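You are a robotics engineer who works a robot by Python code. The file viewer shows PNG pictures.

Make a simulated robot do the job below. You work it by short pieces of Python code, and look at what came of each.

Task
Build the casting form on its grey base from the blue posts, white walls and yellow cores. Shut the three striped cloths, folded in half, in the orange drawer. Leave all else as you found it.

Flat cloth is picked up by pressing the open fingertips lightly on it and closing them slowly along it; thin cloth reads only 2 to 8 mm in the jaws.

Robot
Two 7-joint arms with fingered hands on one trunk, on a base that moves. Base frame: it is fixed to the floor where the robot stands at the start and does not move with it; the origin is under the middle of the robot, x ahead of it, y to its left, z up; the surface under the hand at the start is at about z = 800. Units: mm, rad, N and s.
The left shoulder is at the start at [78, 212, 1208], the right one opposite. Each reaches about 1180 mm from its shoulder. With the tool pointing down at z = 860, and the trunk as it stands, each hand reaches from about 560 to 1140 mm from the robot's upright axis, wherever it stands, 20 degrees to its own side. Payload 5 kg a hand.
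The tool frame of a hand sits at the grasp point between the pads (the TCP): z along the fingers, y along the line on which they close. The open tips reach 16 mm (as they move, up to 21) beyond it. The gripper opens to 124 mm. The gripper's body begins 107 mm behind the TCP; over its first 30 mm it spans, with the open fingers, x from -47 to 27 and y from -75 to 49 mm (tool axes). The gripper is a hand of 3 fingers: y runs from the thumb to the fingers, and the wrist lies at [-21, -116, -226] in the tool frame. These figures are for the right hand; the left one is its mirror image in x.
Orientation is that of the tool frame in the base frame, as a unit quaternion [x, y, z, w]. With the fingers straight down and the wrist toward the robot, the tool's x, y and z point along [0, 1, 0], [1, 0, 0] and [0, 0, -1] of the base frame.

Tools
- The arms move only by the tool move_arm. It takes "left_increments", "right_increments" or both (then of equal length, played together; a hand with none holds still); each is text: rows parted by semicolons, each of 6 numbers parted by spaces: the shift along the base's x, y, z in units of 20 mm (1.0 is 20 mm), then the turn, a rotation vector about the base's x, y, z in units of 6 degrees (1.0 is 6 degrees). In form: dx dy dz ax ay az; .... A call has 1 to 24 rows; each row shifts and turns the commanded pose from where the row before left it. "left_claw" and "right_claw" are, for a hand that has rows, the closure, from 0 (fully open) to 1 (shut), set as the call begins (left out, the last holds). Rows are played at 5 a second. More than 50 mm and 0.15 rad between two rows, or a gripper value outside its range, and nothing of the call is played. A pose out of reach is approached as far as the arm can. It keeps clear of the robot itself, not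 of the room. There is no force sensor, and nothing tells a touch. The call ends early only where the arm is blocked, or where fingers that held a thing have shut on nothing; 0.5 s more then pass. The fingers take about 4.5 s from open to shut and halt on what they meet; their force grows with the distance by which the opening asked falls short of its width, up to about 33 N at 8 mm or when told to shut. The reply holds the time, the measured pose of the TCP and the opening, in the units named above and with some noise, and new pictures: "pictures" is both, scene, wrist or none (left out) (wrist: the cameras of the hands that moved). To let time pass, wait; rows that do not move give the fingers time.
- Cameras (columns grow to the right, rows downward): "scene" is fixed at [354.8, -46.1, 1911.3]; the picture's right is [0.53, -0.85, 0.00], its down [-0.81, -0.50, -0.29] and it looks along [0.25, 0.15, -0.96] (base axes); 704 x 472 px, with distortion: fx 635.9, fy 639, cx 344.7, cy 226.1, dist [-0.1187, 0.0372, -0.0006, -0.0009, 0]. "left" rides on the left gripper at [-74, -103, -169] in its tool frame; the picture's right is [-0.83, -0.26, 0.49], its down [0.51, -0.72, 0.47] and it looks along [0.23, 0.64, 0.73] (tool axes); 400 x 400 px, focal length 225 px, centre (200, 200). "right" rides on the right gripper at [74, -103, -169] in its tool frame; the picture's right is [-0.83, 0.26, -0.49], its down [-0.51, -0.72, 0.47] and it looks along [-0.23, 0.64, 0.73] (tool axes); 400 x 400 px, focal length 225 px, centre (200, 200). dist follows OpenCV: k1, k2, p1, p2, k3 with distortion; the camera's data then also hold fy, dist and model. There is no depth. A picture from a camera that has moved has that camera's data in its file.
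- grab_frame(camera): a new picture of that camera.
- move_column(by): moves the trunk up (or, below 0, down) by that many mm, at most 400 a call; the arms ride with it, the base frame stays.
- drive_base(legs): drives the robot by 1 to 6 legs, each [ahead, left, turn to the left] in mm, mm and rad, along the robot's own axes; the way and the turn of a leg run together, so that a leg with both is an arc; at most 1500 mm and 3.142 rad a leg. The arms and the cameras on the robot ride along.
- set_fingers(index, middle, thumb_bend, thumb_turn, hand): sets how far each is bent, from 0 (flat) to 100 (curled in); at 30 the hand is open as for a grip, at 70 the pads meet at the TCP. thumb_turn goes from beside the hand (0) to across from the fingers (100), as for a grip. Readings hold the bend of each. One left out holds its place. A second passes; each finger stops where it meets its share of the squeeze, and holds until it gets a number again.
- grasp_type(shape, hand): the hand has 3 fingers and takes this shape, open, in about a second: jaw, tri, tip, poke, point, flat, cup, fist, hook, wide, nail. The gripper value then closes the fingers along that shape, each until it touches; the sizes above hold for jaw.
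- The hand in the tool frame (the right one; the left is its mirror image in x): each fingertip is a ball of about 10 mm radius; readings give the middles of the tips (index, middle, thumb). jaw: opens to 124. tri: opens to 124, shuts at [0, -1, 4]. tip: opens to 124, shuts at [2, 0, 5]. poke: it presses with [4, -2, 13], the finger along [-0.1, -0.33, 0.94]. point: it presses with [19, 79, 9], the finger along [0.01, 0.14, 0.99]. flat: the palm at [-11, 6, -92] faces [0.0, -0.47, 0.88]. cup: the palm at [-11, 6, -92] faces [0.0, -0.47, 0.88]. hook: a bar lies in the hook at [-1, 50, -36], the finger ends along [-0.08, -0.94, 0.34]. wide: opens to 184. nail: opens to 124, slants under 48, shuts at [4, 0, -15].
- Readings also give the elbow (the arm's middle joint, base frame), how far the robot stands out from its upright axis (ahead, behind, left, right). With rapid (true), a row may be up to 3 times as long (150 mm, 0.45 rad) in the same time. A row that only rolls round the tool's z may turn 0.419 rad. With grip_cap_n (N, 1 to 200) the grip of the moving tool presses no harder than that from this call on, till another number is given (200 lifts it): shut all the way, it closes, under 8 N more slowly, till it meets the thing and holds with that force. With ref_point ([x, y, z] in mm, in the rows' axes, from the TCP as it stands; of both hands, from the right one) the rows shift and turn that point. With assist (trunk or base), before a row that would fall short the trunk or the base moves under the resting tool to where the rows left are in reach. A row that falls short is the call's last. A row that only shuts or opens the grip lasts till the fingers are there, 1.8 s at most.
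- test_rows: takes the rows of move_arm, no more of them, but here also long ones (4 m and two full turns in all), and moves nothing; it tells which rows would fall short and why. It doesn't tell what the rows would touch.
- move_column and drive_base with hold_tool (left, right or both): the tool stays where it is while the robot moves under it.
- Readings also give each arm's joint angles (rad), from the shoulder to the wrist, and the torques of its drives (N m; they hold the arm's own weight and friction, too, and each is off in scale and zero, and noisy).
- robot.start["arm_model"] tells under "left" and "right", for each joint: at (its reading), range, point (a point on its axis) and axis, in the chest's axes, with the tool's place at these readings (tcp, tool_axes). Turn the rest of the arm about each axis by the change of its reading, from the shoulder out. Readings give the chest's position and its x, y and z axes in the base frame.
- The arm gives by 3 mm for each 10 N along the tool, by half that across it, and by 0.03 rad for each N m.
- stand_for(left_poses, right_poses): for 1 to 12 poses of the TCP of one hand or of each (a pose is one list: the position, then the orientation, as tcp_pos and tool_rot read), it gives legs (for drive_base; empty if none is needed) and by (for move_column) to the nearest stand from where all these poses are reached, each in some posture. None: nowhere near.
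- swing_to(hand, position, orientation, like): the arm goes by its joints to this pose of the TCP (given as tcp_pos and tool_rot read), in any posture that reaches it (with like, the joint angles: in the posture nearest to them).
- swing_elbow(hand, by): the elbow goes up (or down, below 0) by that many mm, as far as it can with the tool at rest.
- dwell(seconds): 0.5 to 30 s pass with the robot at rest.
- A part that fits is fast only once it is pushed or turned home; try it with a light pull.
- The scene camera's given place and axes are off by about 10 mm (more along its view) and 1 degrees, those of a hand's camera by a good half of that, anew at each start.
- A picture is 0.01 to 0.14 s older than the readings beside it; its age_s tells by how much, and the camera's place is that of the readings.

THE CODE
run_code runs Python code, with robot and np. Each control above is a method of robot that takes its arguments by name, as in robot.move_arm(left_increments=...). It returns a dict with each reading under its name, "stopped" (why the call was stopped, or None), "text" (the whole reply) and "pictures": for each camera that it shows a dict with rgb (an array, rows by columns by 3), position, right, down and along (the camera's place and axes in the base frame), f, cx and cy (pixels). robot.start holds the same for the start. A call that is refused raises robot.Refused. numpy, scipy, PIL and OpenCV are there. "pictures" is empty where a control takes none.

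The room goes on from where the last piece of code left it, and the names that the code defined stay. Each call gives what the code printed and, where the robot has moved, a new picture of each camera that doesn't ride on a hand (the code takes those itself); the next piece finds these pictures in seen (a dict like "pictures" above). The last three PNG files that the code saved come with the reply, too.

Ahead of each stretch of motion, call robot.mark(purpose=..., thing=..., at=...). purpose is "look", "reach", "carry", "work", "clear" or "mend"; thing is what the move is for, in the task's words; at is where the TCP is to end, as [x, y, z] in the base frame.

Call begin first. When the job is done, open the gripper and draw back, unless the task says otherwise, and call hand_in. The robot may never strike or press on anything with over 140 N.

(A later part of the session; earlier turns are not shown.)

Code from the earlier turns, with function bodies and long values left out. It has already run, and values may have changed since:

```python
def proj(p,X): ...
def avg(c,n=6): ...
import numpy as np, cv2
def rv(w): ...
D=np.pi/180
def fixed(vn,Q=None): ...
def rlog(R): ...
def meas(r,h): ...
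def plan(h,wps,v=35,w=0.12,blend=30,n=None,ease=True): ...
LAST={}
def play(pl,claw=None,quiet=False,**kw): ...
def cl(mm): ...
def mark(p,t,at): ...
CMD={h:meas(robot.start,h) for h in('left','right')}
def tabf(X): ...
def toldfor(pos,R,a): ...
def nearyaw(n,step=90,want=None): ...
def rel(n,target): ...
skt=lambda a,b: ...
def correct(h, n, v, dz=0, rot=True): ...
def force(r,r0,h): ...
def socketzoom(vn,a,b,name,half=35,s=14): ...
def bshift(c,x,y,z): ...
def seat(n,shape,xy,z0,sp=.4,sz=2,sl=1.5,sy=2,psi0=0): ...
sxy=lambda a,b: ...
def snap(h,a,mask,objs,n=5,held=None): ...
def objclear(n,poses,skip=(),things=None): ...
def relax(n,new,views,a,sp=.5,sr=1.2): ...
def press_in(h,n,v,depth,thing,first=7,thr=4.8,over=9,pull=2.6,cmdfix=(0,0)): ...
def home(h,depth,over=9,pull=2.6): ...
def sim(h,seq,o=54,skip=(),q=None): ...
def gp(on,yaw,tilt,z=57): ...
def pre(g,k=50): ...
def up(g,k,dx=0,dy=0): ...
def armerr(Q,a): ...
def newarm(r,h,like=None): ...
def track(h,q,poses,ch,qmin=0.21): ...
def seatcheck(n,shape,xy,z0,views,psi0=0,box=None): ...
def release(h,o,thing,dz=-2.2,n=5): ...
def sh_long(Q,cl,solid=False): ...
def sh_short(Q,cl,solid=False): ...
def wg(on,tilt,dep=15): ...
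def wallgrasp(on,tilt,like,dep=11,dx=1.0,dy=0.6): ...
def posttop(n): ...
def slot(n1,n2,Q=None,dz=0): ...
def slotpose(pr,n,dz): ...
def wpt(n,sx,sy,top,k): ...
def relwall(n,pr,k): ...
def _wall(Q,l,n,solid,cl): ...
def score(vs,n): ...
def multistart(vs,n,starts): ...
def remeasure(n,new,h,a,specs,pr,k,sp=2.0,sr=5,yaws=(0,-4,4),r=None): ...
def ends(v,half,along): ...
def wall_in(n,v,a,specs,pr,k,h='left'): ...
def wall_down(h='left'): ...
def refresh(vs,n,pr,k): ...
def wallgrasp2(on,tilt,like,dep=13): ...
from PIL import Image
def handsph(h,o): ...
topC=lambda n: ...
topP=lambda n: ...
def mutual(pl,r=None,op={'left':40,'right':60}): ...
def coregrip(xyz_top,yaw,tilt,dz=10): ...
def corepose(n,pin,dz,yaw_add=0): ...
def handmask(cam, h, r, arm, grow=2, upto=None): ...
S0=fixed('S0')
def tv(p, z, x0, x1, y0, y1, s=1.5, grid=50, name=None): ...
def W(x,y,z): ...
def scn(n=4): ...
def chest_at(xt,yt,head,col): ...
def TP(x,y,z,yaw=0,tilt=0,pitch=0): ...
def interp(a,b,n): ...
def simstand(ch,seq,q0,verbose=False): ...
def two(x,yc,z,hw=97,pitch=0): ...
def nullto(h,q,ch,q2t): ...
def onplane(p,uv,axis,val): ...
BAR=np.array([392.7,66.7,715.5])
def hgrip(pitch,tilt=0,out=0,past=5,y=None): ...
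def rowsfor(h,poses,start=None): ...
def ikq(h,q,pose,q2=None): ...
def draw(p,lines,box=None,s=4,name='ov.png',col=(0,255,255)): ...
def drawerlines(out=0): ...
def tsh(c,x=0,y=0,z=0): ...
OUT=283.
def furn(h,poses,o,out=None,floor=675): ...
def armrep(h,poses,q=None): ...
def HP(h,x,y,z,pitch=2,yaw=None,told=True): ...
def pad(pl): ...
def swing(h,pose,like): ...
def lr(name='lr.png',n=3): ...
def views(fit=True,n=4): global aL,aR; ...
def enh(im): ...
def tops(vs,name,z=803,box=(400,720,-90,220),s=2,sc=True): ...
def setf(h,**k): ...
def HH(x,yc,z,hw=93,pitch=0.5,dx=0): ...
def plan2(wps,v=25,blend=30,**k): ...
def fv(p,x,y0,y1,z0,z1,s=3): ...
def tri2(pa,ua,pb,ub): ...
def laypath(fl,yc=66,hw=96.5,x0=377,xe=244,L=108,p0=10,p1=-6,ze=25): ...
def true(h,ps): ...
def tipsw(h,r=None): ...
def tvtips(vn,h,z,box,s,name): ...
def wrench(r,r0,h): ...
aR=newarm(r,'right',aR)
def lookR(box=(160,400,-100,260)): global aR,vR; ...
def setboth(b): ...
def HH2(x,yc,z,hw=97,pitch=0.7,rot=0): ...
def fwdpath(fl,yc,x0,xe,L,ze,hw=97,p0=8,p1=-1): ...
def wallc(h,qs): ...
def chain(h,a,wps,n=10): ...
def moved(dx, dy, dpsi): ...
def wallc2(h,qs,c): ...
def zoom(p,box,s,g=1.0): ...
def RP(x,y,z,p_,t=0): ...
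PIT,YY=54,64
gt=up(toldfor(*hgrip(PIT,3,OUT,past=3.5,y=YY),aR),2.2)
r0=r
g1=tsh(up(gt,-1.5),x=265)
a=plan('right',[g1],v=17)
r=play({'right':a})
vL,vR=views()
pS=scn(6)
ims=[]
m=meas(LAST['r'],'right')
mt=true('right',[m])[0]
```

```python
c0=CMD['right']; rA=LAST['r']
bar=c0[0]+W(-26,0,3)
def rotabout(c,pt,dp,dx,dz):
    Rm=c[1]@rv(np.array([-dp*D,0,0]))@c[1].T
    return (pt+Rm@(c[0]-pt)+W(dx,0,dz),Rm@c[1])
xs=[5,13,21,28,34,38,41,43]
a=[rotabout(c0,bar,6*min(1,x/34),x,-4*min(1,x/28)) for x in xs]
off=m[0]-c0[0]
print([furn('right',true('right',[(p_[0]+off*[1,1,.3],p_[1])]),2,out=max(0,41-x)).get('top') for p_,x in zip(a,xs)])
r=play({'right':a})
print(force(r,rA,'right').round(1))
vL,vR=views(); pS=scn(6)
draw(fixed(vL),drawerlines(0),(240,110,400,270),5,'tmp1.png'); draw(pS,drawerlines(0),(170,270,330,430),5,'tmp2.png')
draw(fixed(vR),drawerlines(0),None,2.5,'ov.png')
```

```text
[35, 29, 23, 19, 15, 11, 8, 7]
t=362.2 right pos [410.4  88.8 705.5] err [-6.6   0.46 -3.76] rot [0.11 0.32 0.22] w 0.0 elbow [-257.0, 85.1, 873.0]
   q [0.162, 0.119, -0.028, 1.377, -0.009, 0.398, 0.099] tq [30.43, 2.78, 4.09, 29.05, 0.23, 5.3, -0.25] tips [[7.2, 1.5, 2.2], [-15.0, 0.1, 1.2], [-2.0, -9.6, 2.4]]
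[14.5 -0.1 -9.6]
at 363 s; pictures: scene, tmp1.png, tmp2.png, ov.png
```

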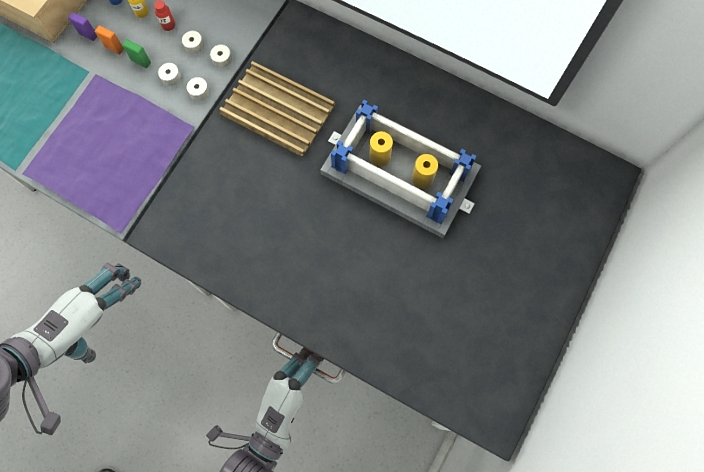

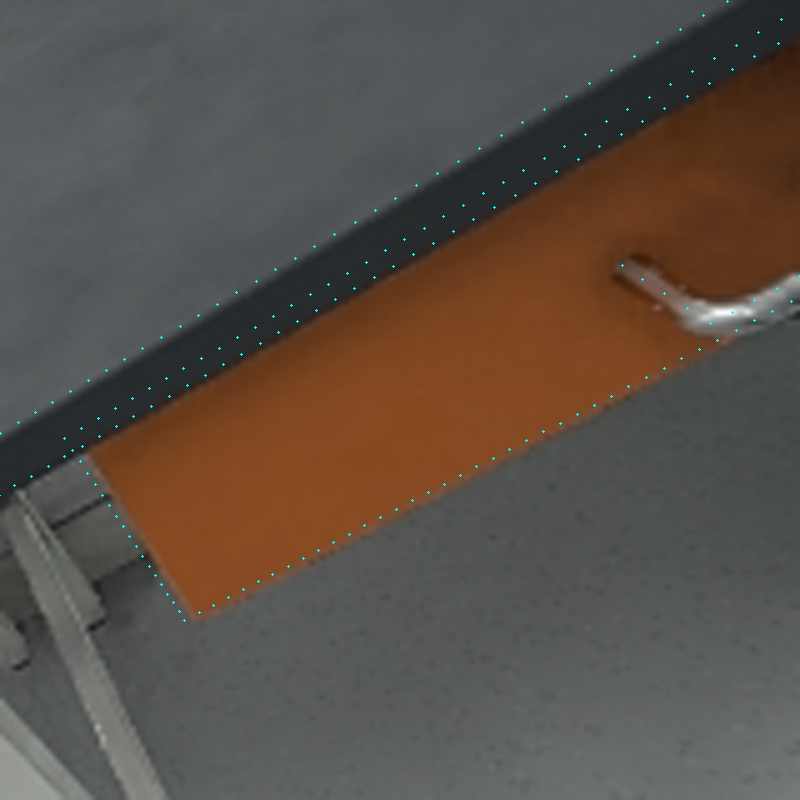

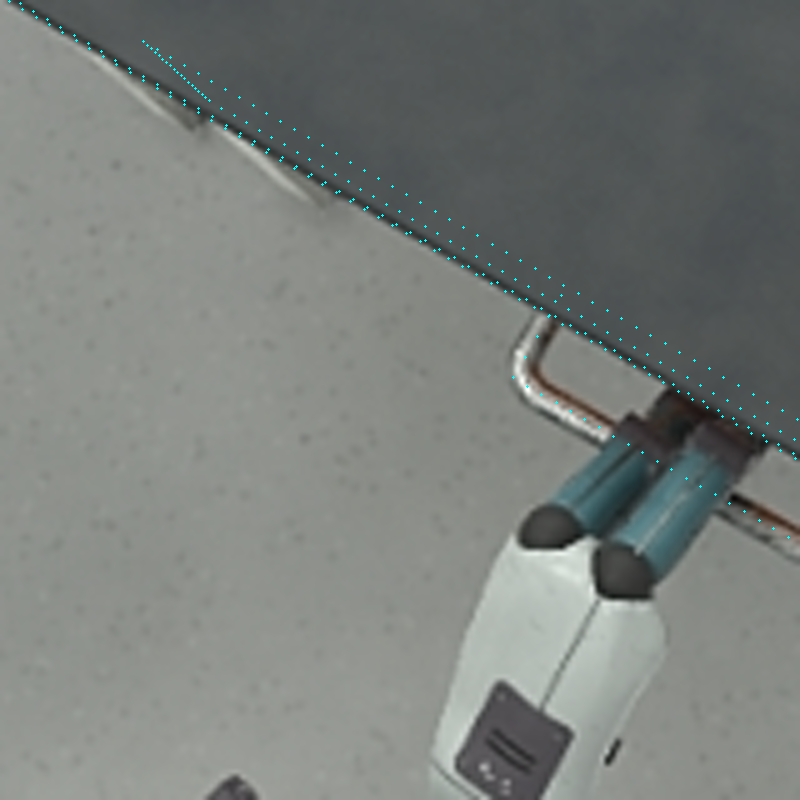

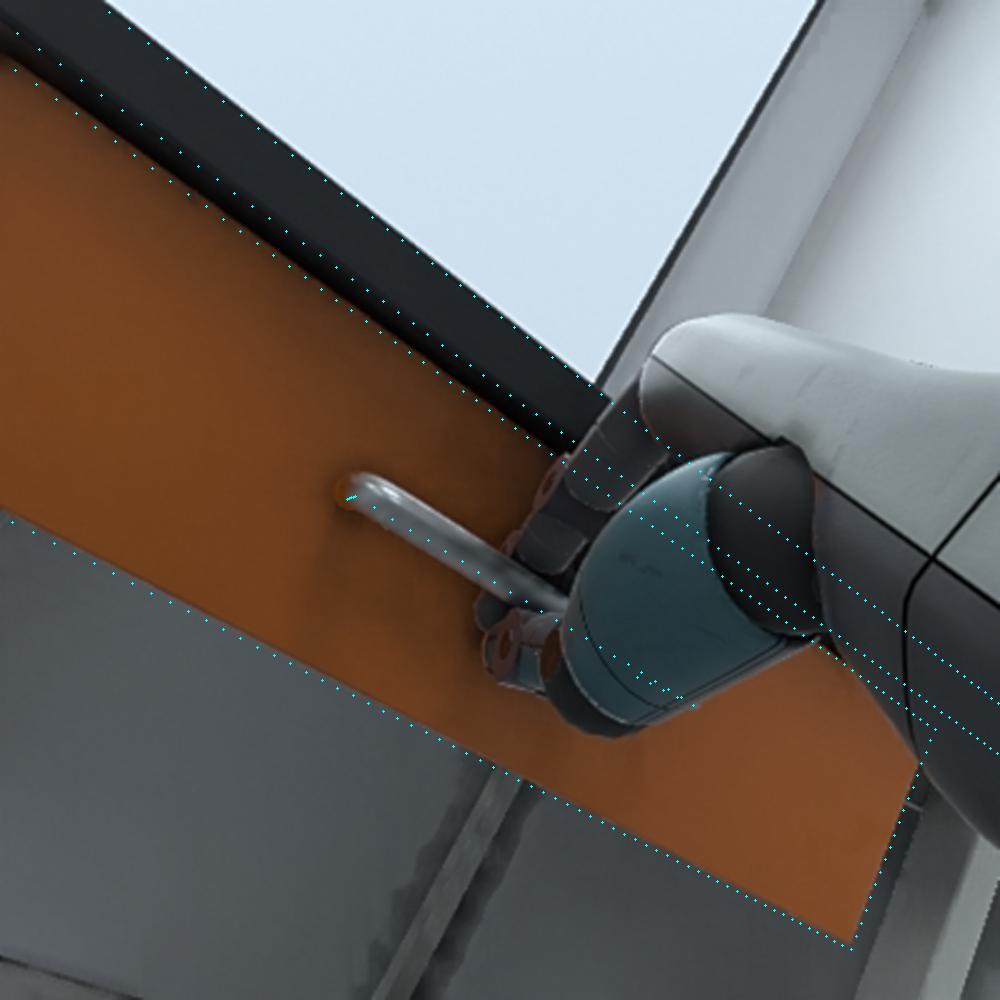

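```python
s0=robot.start['pictures']['scene'] if 'pictures' in robot.start else robot.start['scene']
A=zoom(s0,(255,315,365,400),8); B=zoom(scn(8),(255,315,365,400),8)
Image.fromarray(np.hstack([A,B])).save('z.png')
def prof(p,y):
    xs=np.arange(370,425,.25); X=np.array([W(x,y,715.5) for x in xs]); uv=proj(S0,X).astype(np.float32)
    v=cv2.remap(p['rgb'].astype(np.float32),uv[None,:,0],uv[None,:,1],cv2.INTER_CUBIC)[0]
    return xs,v
pN=scn(10)
for y in (122,112,104):
    xs,v0=prof(s0,y); _,v1=prof(pN,y)
    print(y,xs[np.argmax(v0[:,2])],xs[np.argmax(v1[:,2])],xs[np.argmin(np.gradient(v0[:130,2]))],xs[np.argmin(np.gradient(v1[:130,2]))])
```

```text
122 390.25 390.25 394.75 394.75
112 390.25 390.75 395.25 392.5
104 390.25 390.5 394.75 394.75
at 367 s; pictures: z.png
```

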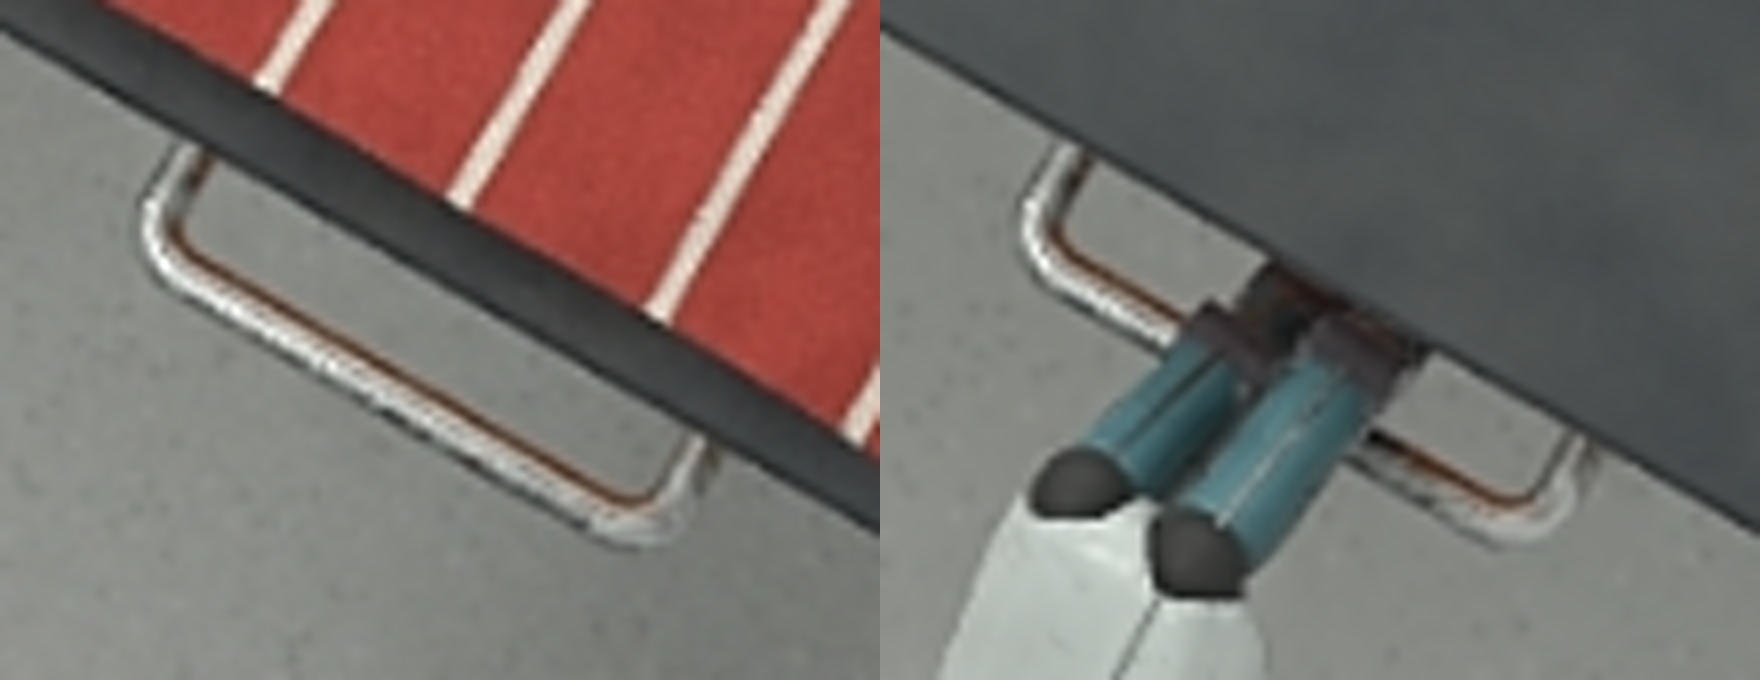

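```python
c0=CMD['right']
xs=[4,7.5,10,12,13.5,15,16.5,18]; ops=[0,3,8,13,19,24,29,32]
a=[tsh(c0,x=-x,z=-min(3.5,x*.5)) for x in xs]
e=a[-1]; a2=[pre(e,6),pre(e,18),pre(e,36),pre(e,55),pre(e,66)]
for p_,o_ in zip(a+a2,ops+[32]*5):
    pt=true('right',[p_])[0]; b=(W(*BAR)-pt[0])@pt[1]
    print(furn('right',[pt],o_,out=0),b.round(1))
```

```text
{'top': 6, 'front': -8, 'floor': 18, 'bar': -5} [  1.7  -8.  -23.2]
{'top': 9, 'front': -5, 'floor': 18, 'bar': -2} [  1.8  -4.9 -20.9]
{'top': 10, 'front': -4, 'floor': 19, 'bar': 1} [  1.9  -3.7 -18.8]
{'top': 10, 'front': -3, 'floor': 21, 'bar': 3} [  1.9  -2.7 -17. ]
{'top': 10, 'front': -3, 'floor': 22, 'bar': 6} [  2.   -1.9 -15.7]
{'top': 9, 'front': -3, 'floor': 23, 'bar': 8} [  2.1  -1.2 -14.4]
{'top': 9, 'front': -3, 'floor': 25, 'bar': 11} [  2.1  -0.4 -13.1]
{'top': 9, 'front': -2, 'floor': 27, 'bar': 12} [  2.2   0.3 -11.9]
{'top': 11, 'front': 3, 'floor': 33, 'bar': 9} [ 2.2  0.3 -5.9]
{'top': 15, 'front': 14, 'floor': 44, 'bar': 7} [2.2 0.4 6.1]
{'top': 25, 'front': 29, 'bar': 15} [ 2.2  0.4 24.1]
{'top': 37, 'front': 46, 'bar': 28} [ 2.2  0.5 43.1]
{'top': 44, 'front': 55, 'bar': 37} [ 2.2  0.5 54.1]
at 367 s; pictures: none, as the robot has not moved
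```

```python
xs=[4,8,11,13.5,15.5,17,18.5,20,21]
a=[tsh(c0,x=-x,z=-min(3,x*.45)) for x in xs]
e=a[-1]; a2=[pre(e,6),pre(e,18),pre(e,34),pre(e,46)]
fin=tsh(pre(e,130),x=-15,z=10)
mark('clear','orange drawer',fin[0])
r=play({'right':a+a2},{'right':cl(33)})
if r['stopped'] is None:
    b=plan('right',[fin],v=11)
    print(furn('right',true('right',b[:3]),50,out=0),furn('right',true('right',b[3:]),110,out=0)); armrep('right',b)
    r=play({'right':b},{'right':0.0})
lr()
```

```text
t=370.4 right pos [356.   87.3 729.5] err [-0.1  -0.38  0.4 ] rot [-0.02  0.24 -0.05] w 33.7 elbow [-319.0, 84.1, 878.0]
   q [0.033, 0.126, -0.009, 1.55, -0.003, 0.356, 0.098] tq [8.06, 2.76, 2.64, 20.66, -0.23, 2.66, -0.02] tips [[9.7, 26.1, 4.6], [-14.1, 26.0, 4.9], [-0.2, -28.7, 4.6]]
{'top': 30, 'front': 41, 'bar': 32} {'top': 40, 'front': 57}
right wall 305 drawer -18 table 254 qlim 61 maxstep 0.03 ik 0 q [-0.17  0.21 -0.05  1.82  0.33  0.31 -0.18] elbow [-410.   68.  907.]
t=373.2 right pos [268.2  87.2 780.6] err [-0.01 -0.42 -0.2 ] rot [ 0.09  0.13 -0.07] w 113.9 elbow [-414.1, 82.1, 901.0]
   q [-0.175, 0.136, 0.021, 1.819, 0.007, 0.293, 0.101] tq [0.64, 1.82, 2.49, 21.26, -0.21, 2.91, -0.21] tips [[8.8, 71.4, 3.7], [-17.2, 72.5, 4.8], [0.3, -71.8, 2.3]]
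at 374 s; pictures: scene, lr.png
```

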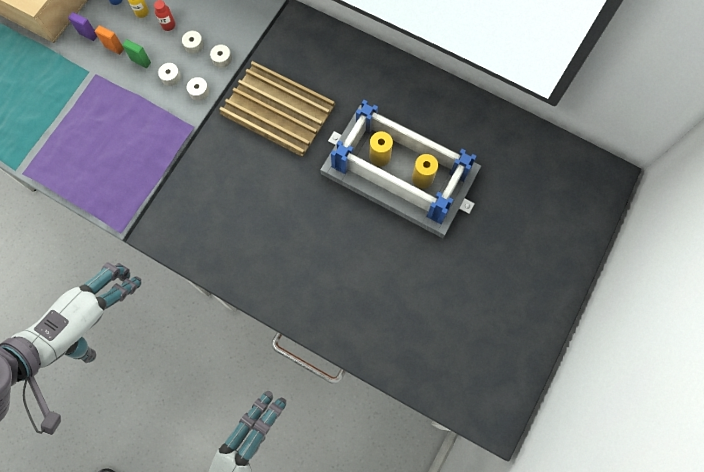

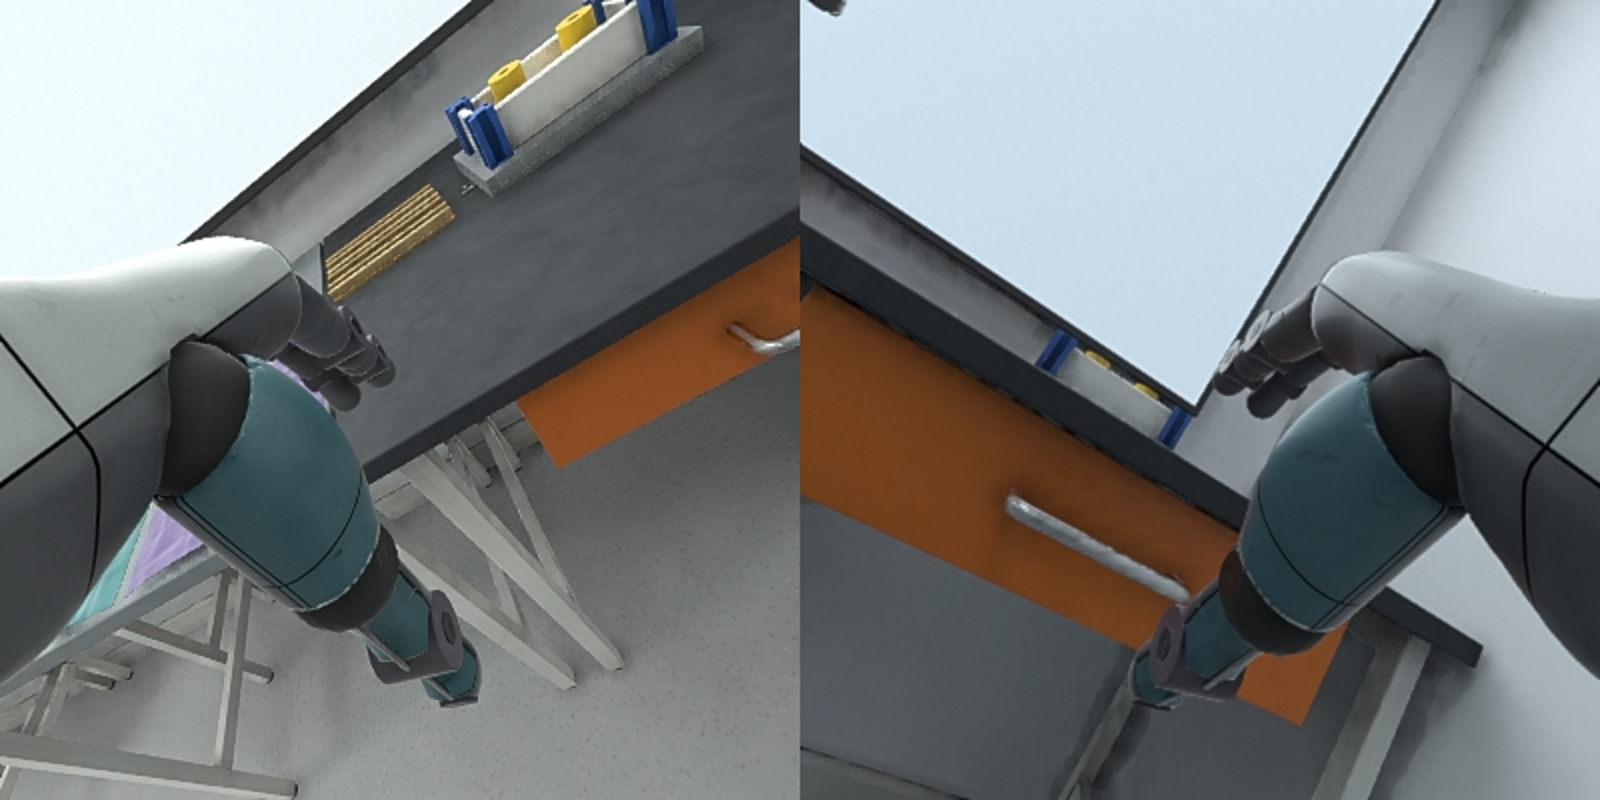

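```python
pN=scn(10)
for y in (120,95,66,35,15):
    xs,v0=prof(s0,y); _,v1=prof(pN,y)
    print(y,xs[np.argmax(v0[:,2])],xs[np.argmax(v1[:,2])])
Image.fromarray(np.hstack([zoom(s0,(0,0,704,472),1.35),zoom(pN,(0,0,704,472),1.35)])).save('z.png')
Image.fromarray(zoom(pN,(310,85,495,250),6)).save('z2.png')
```

```text
120 390.0 390.25
95 390.5 390.5
66 390.5 390.5
35 390.5 390.5
15 391.75 390.75
at 376 s; pictures: z.png, z2.png
```

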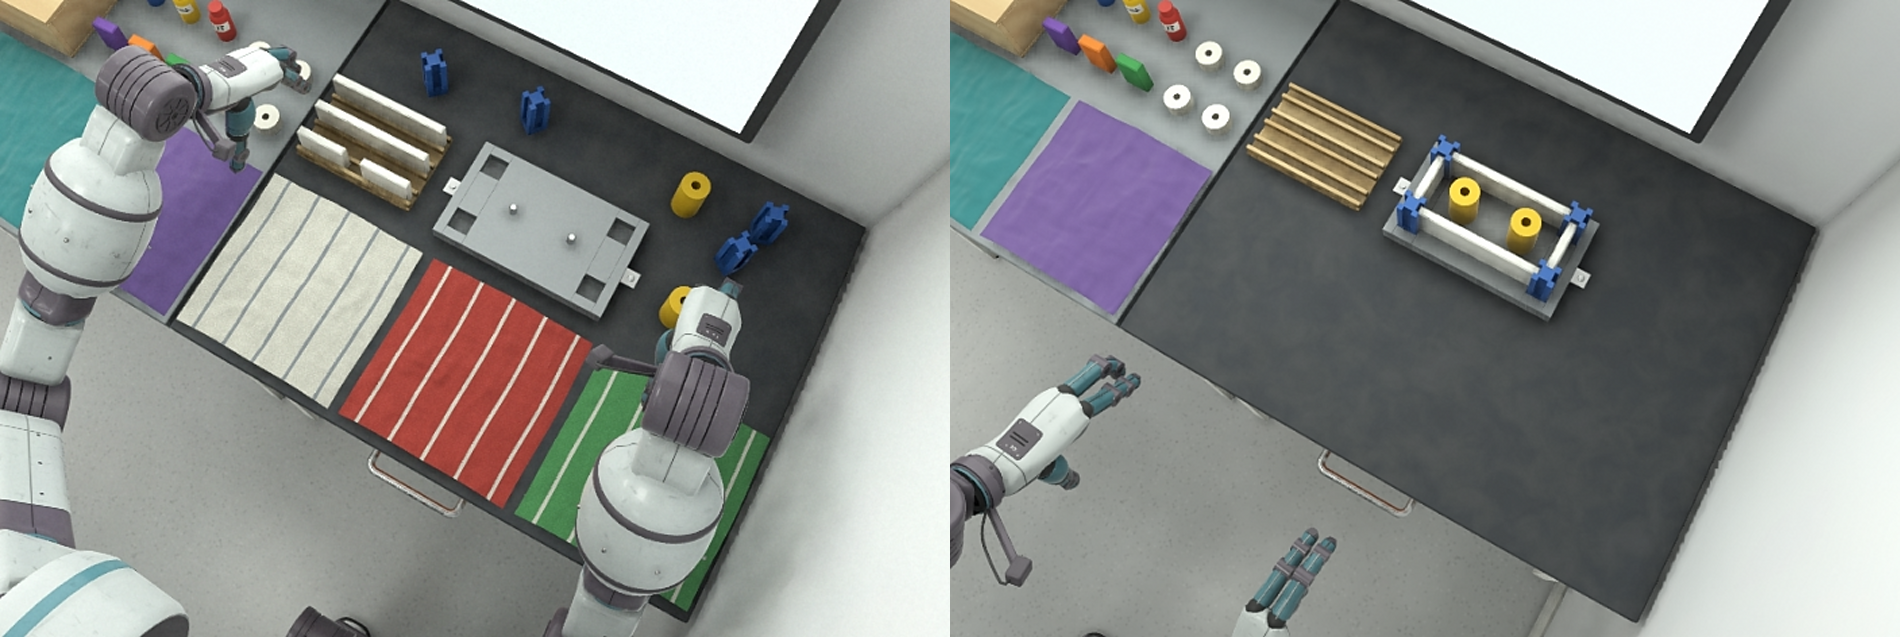

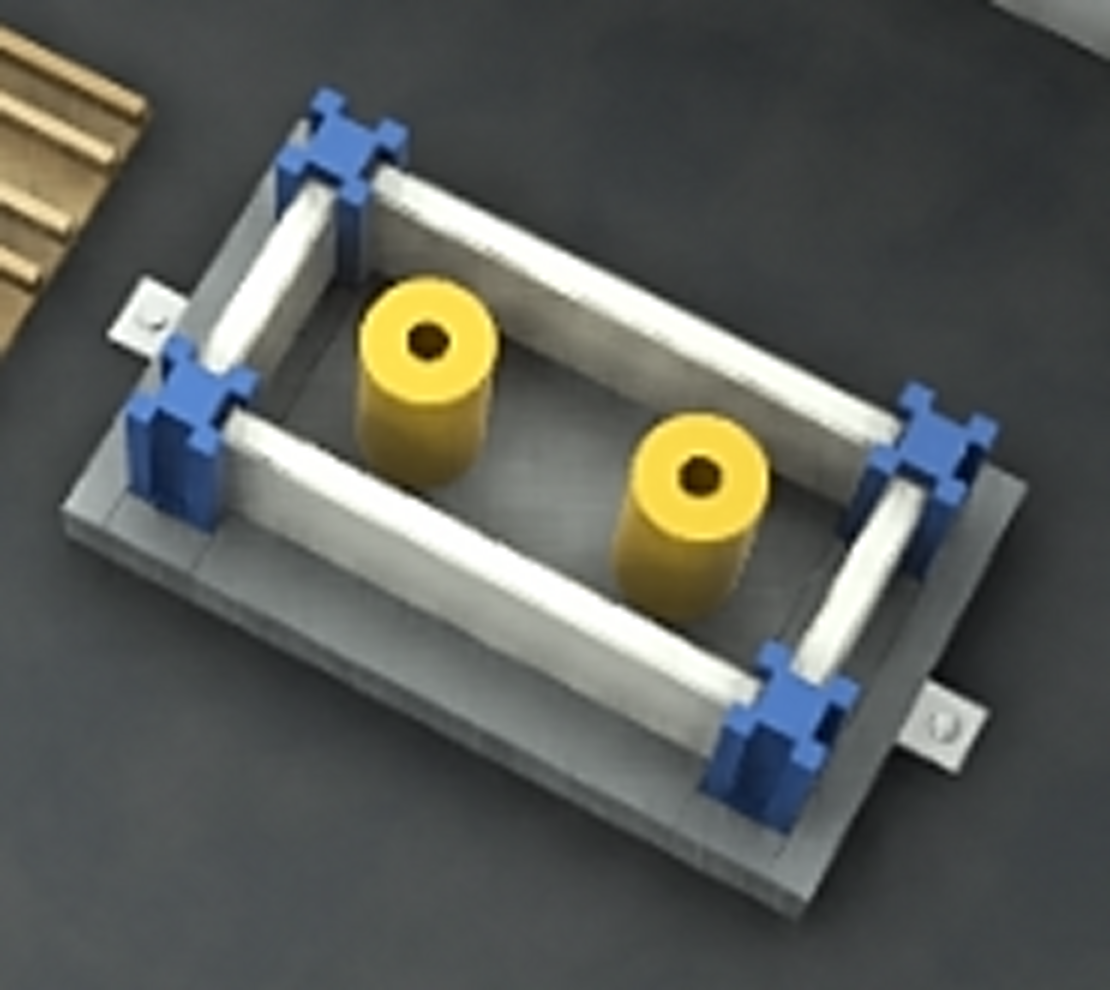

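Request:
hand_in()

```text
Handed in.
```

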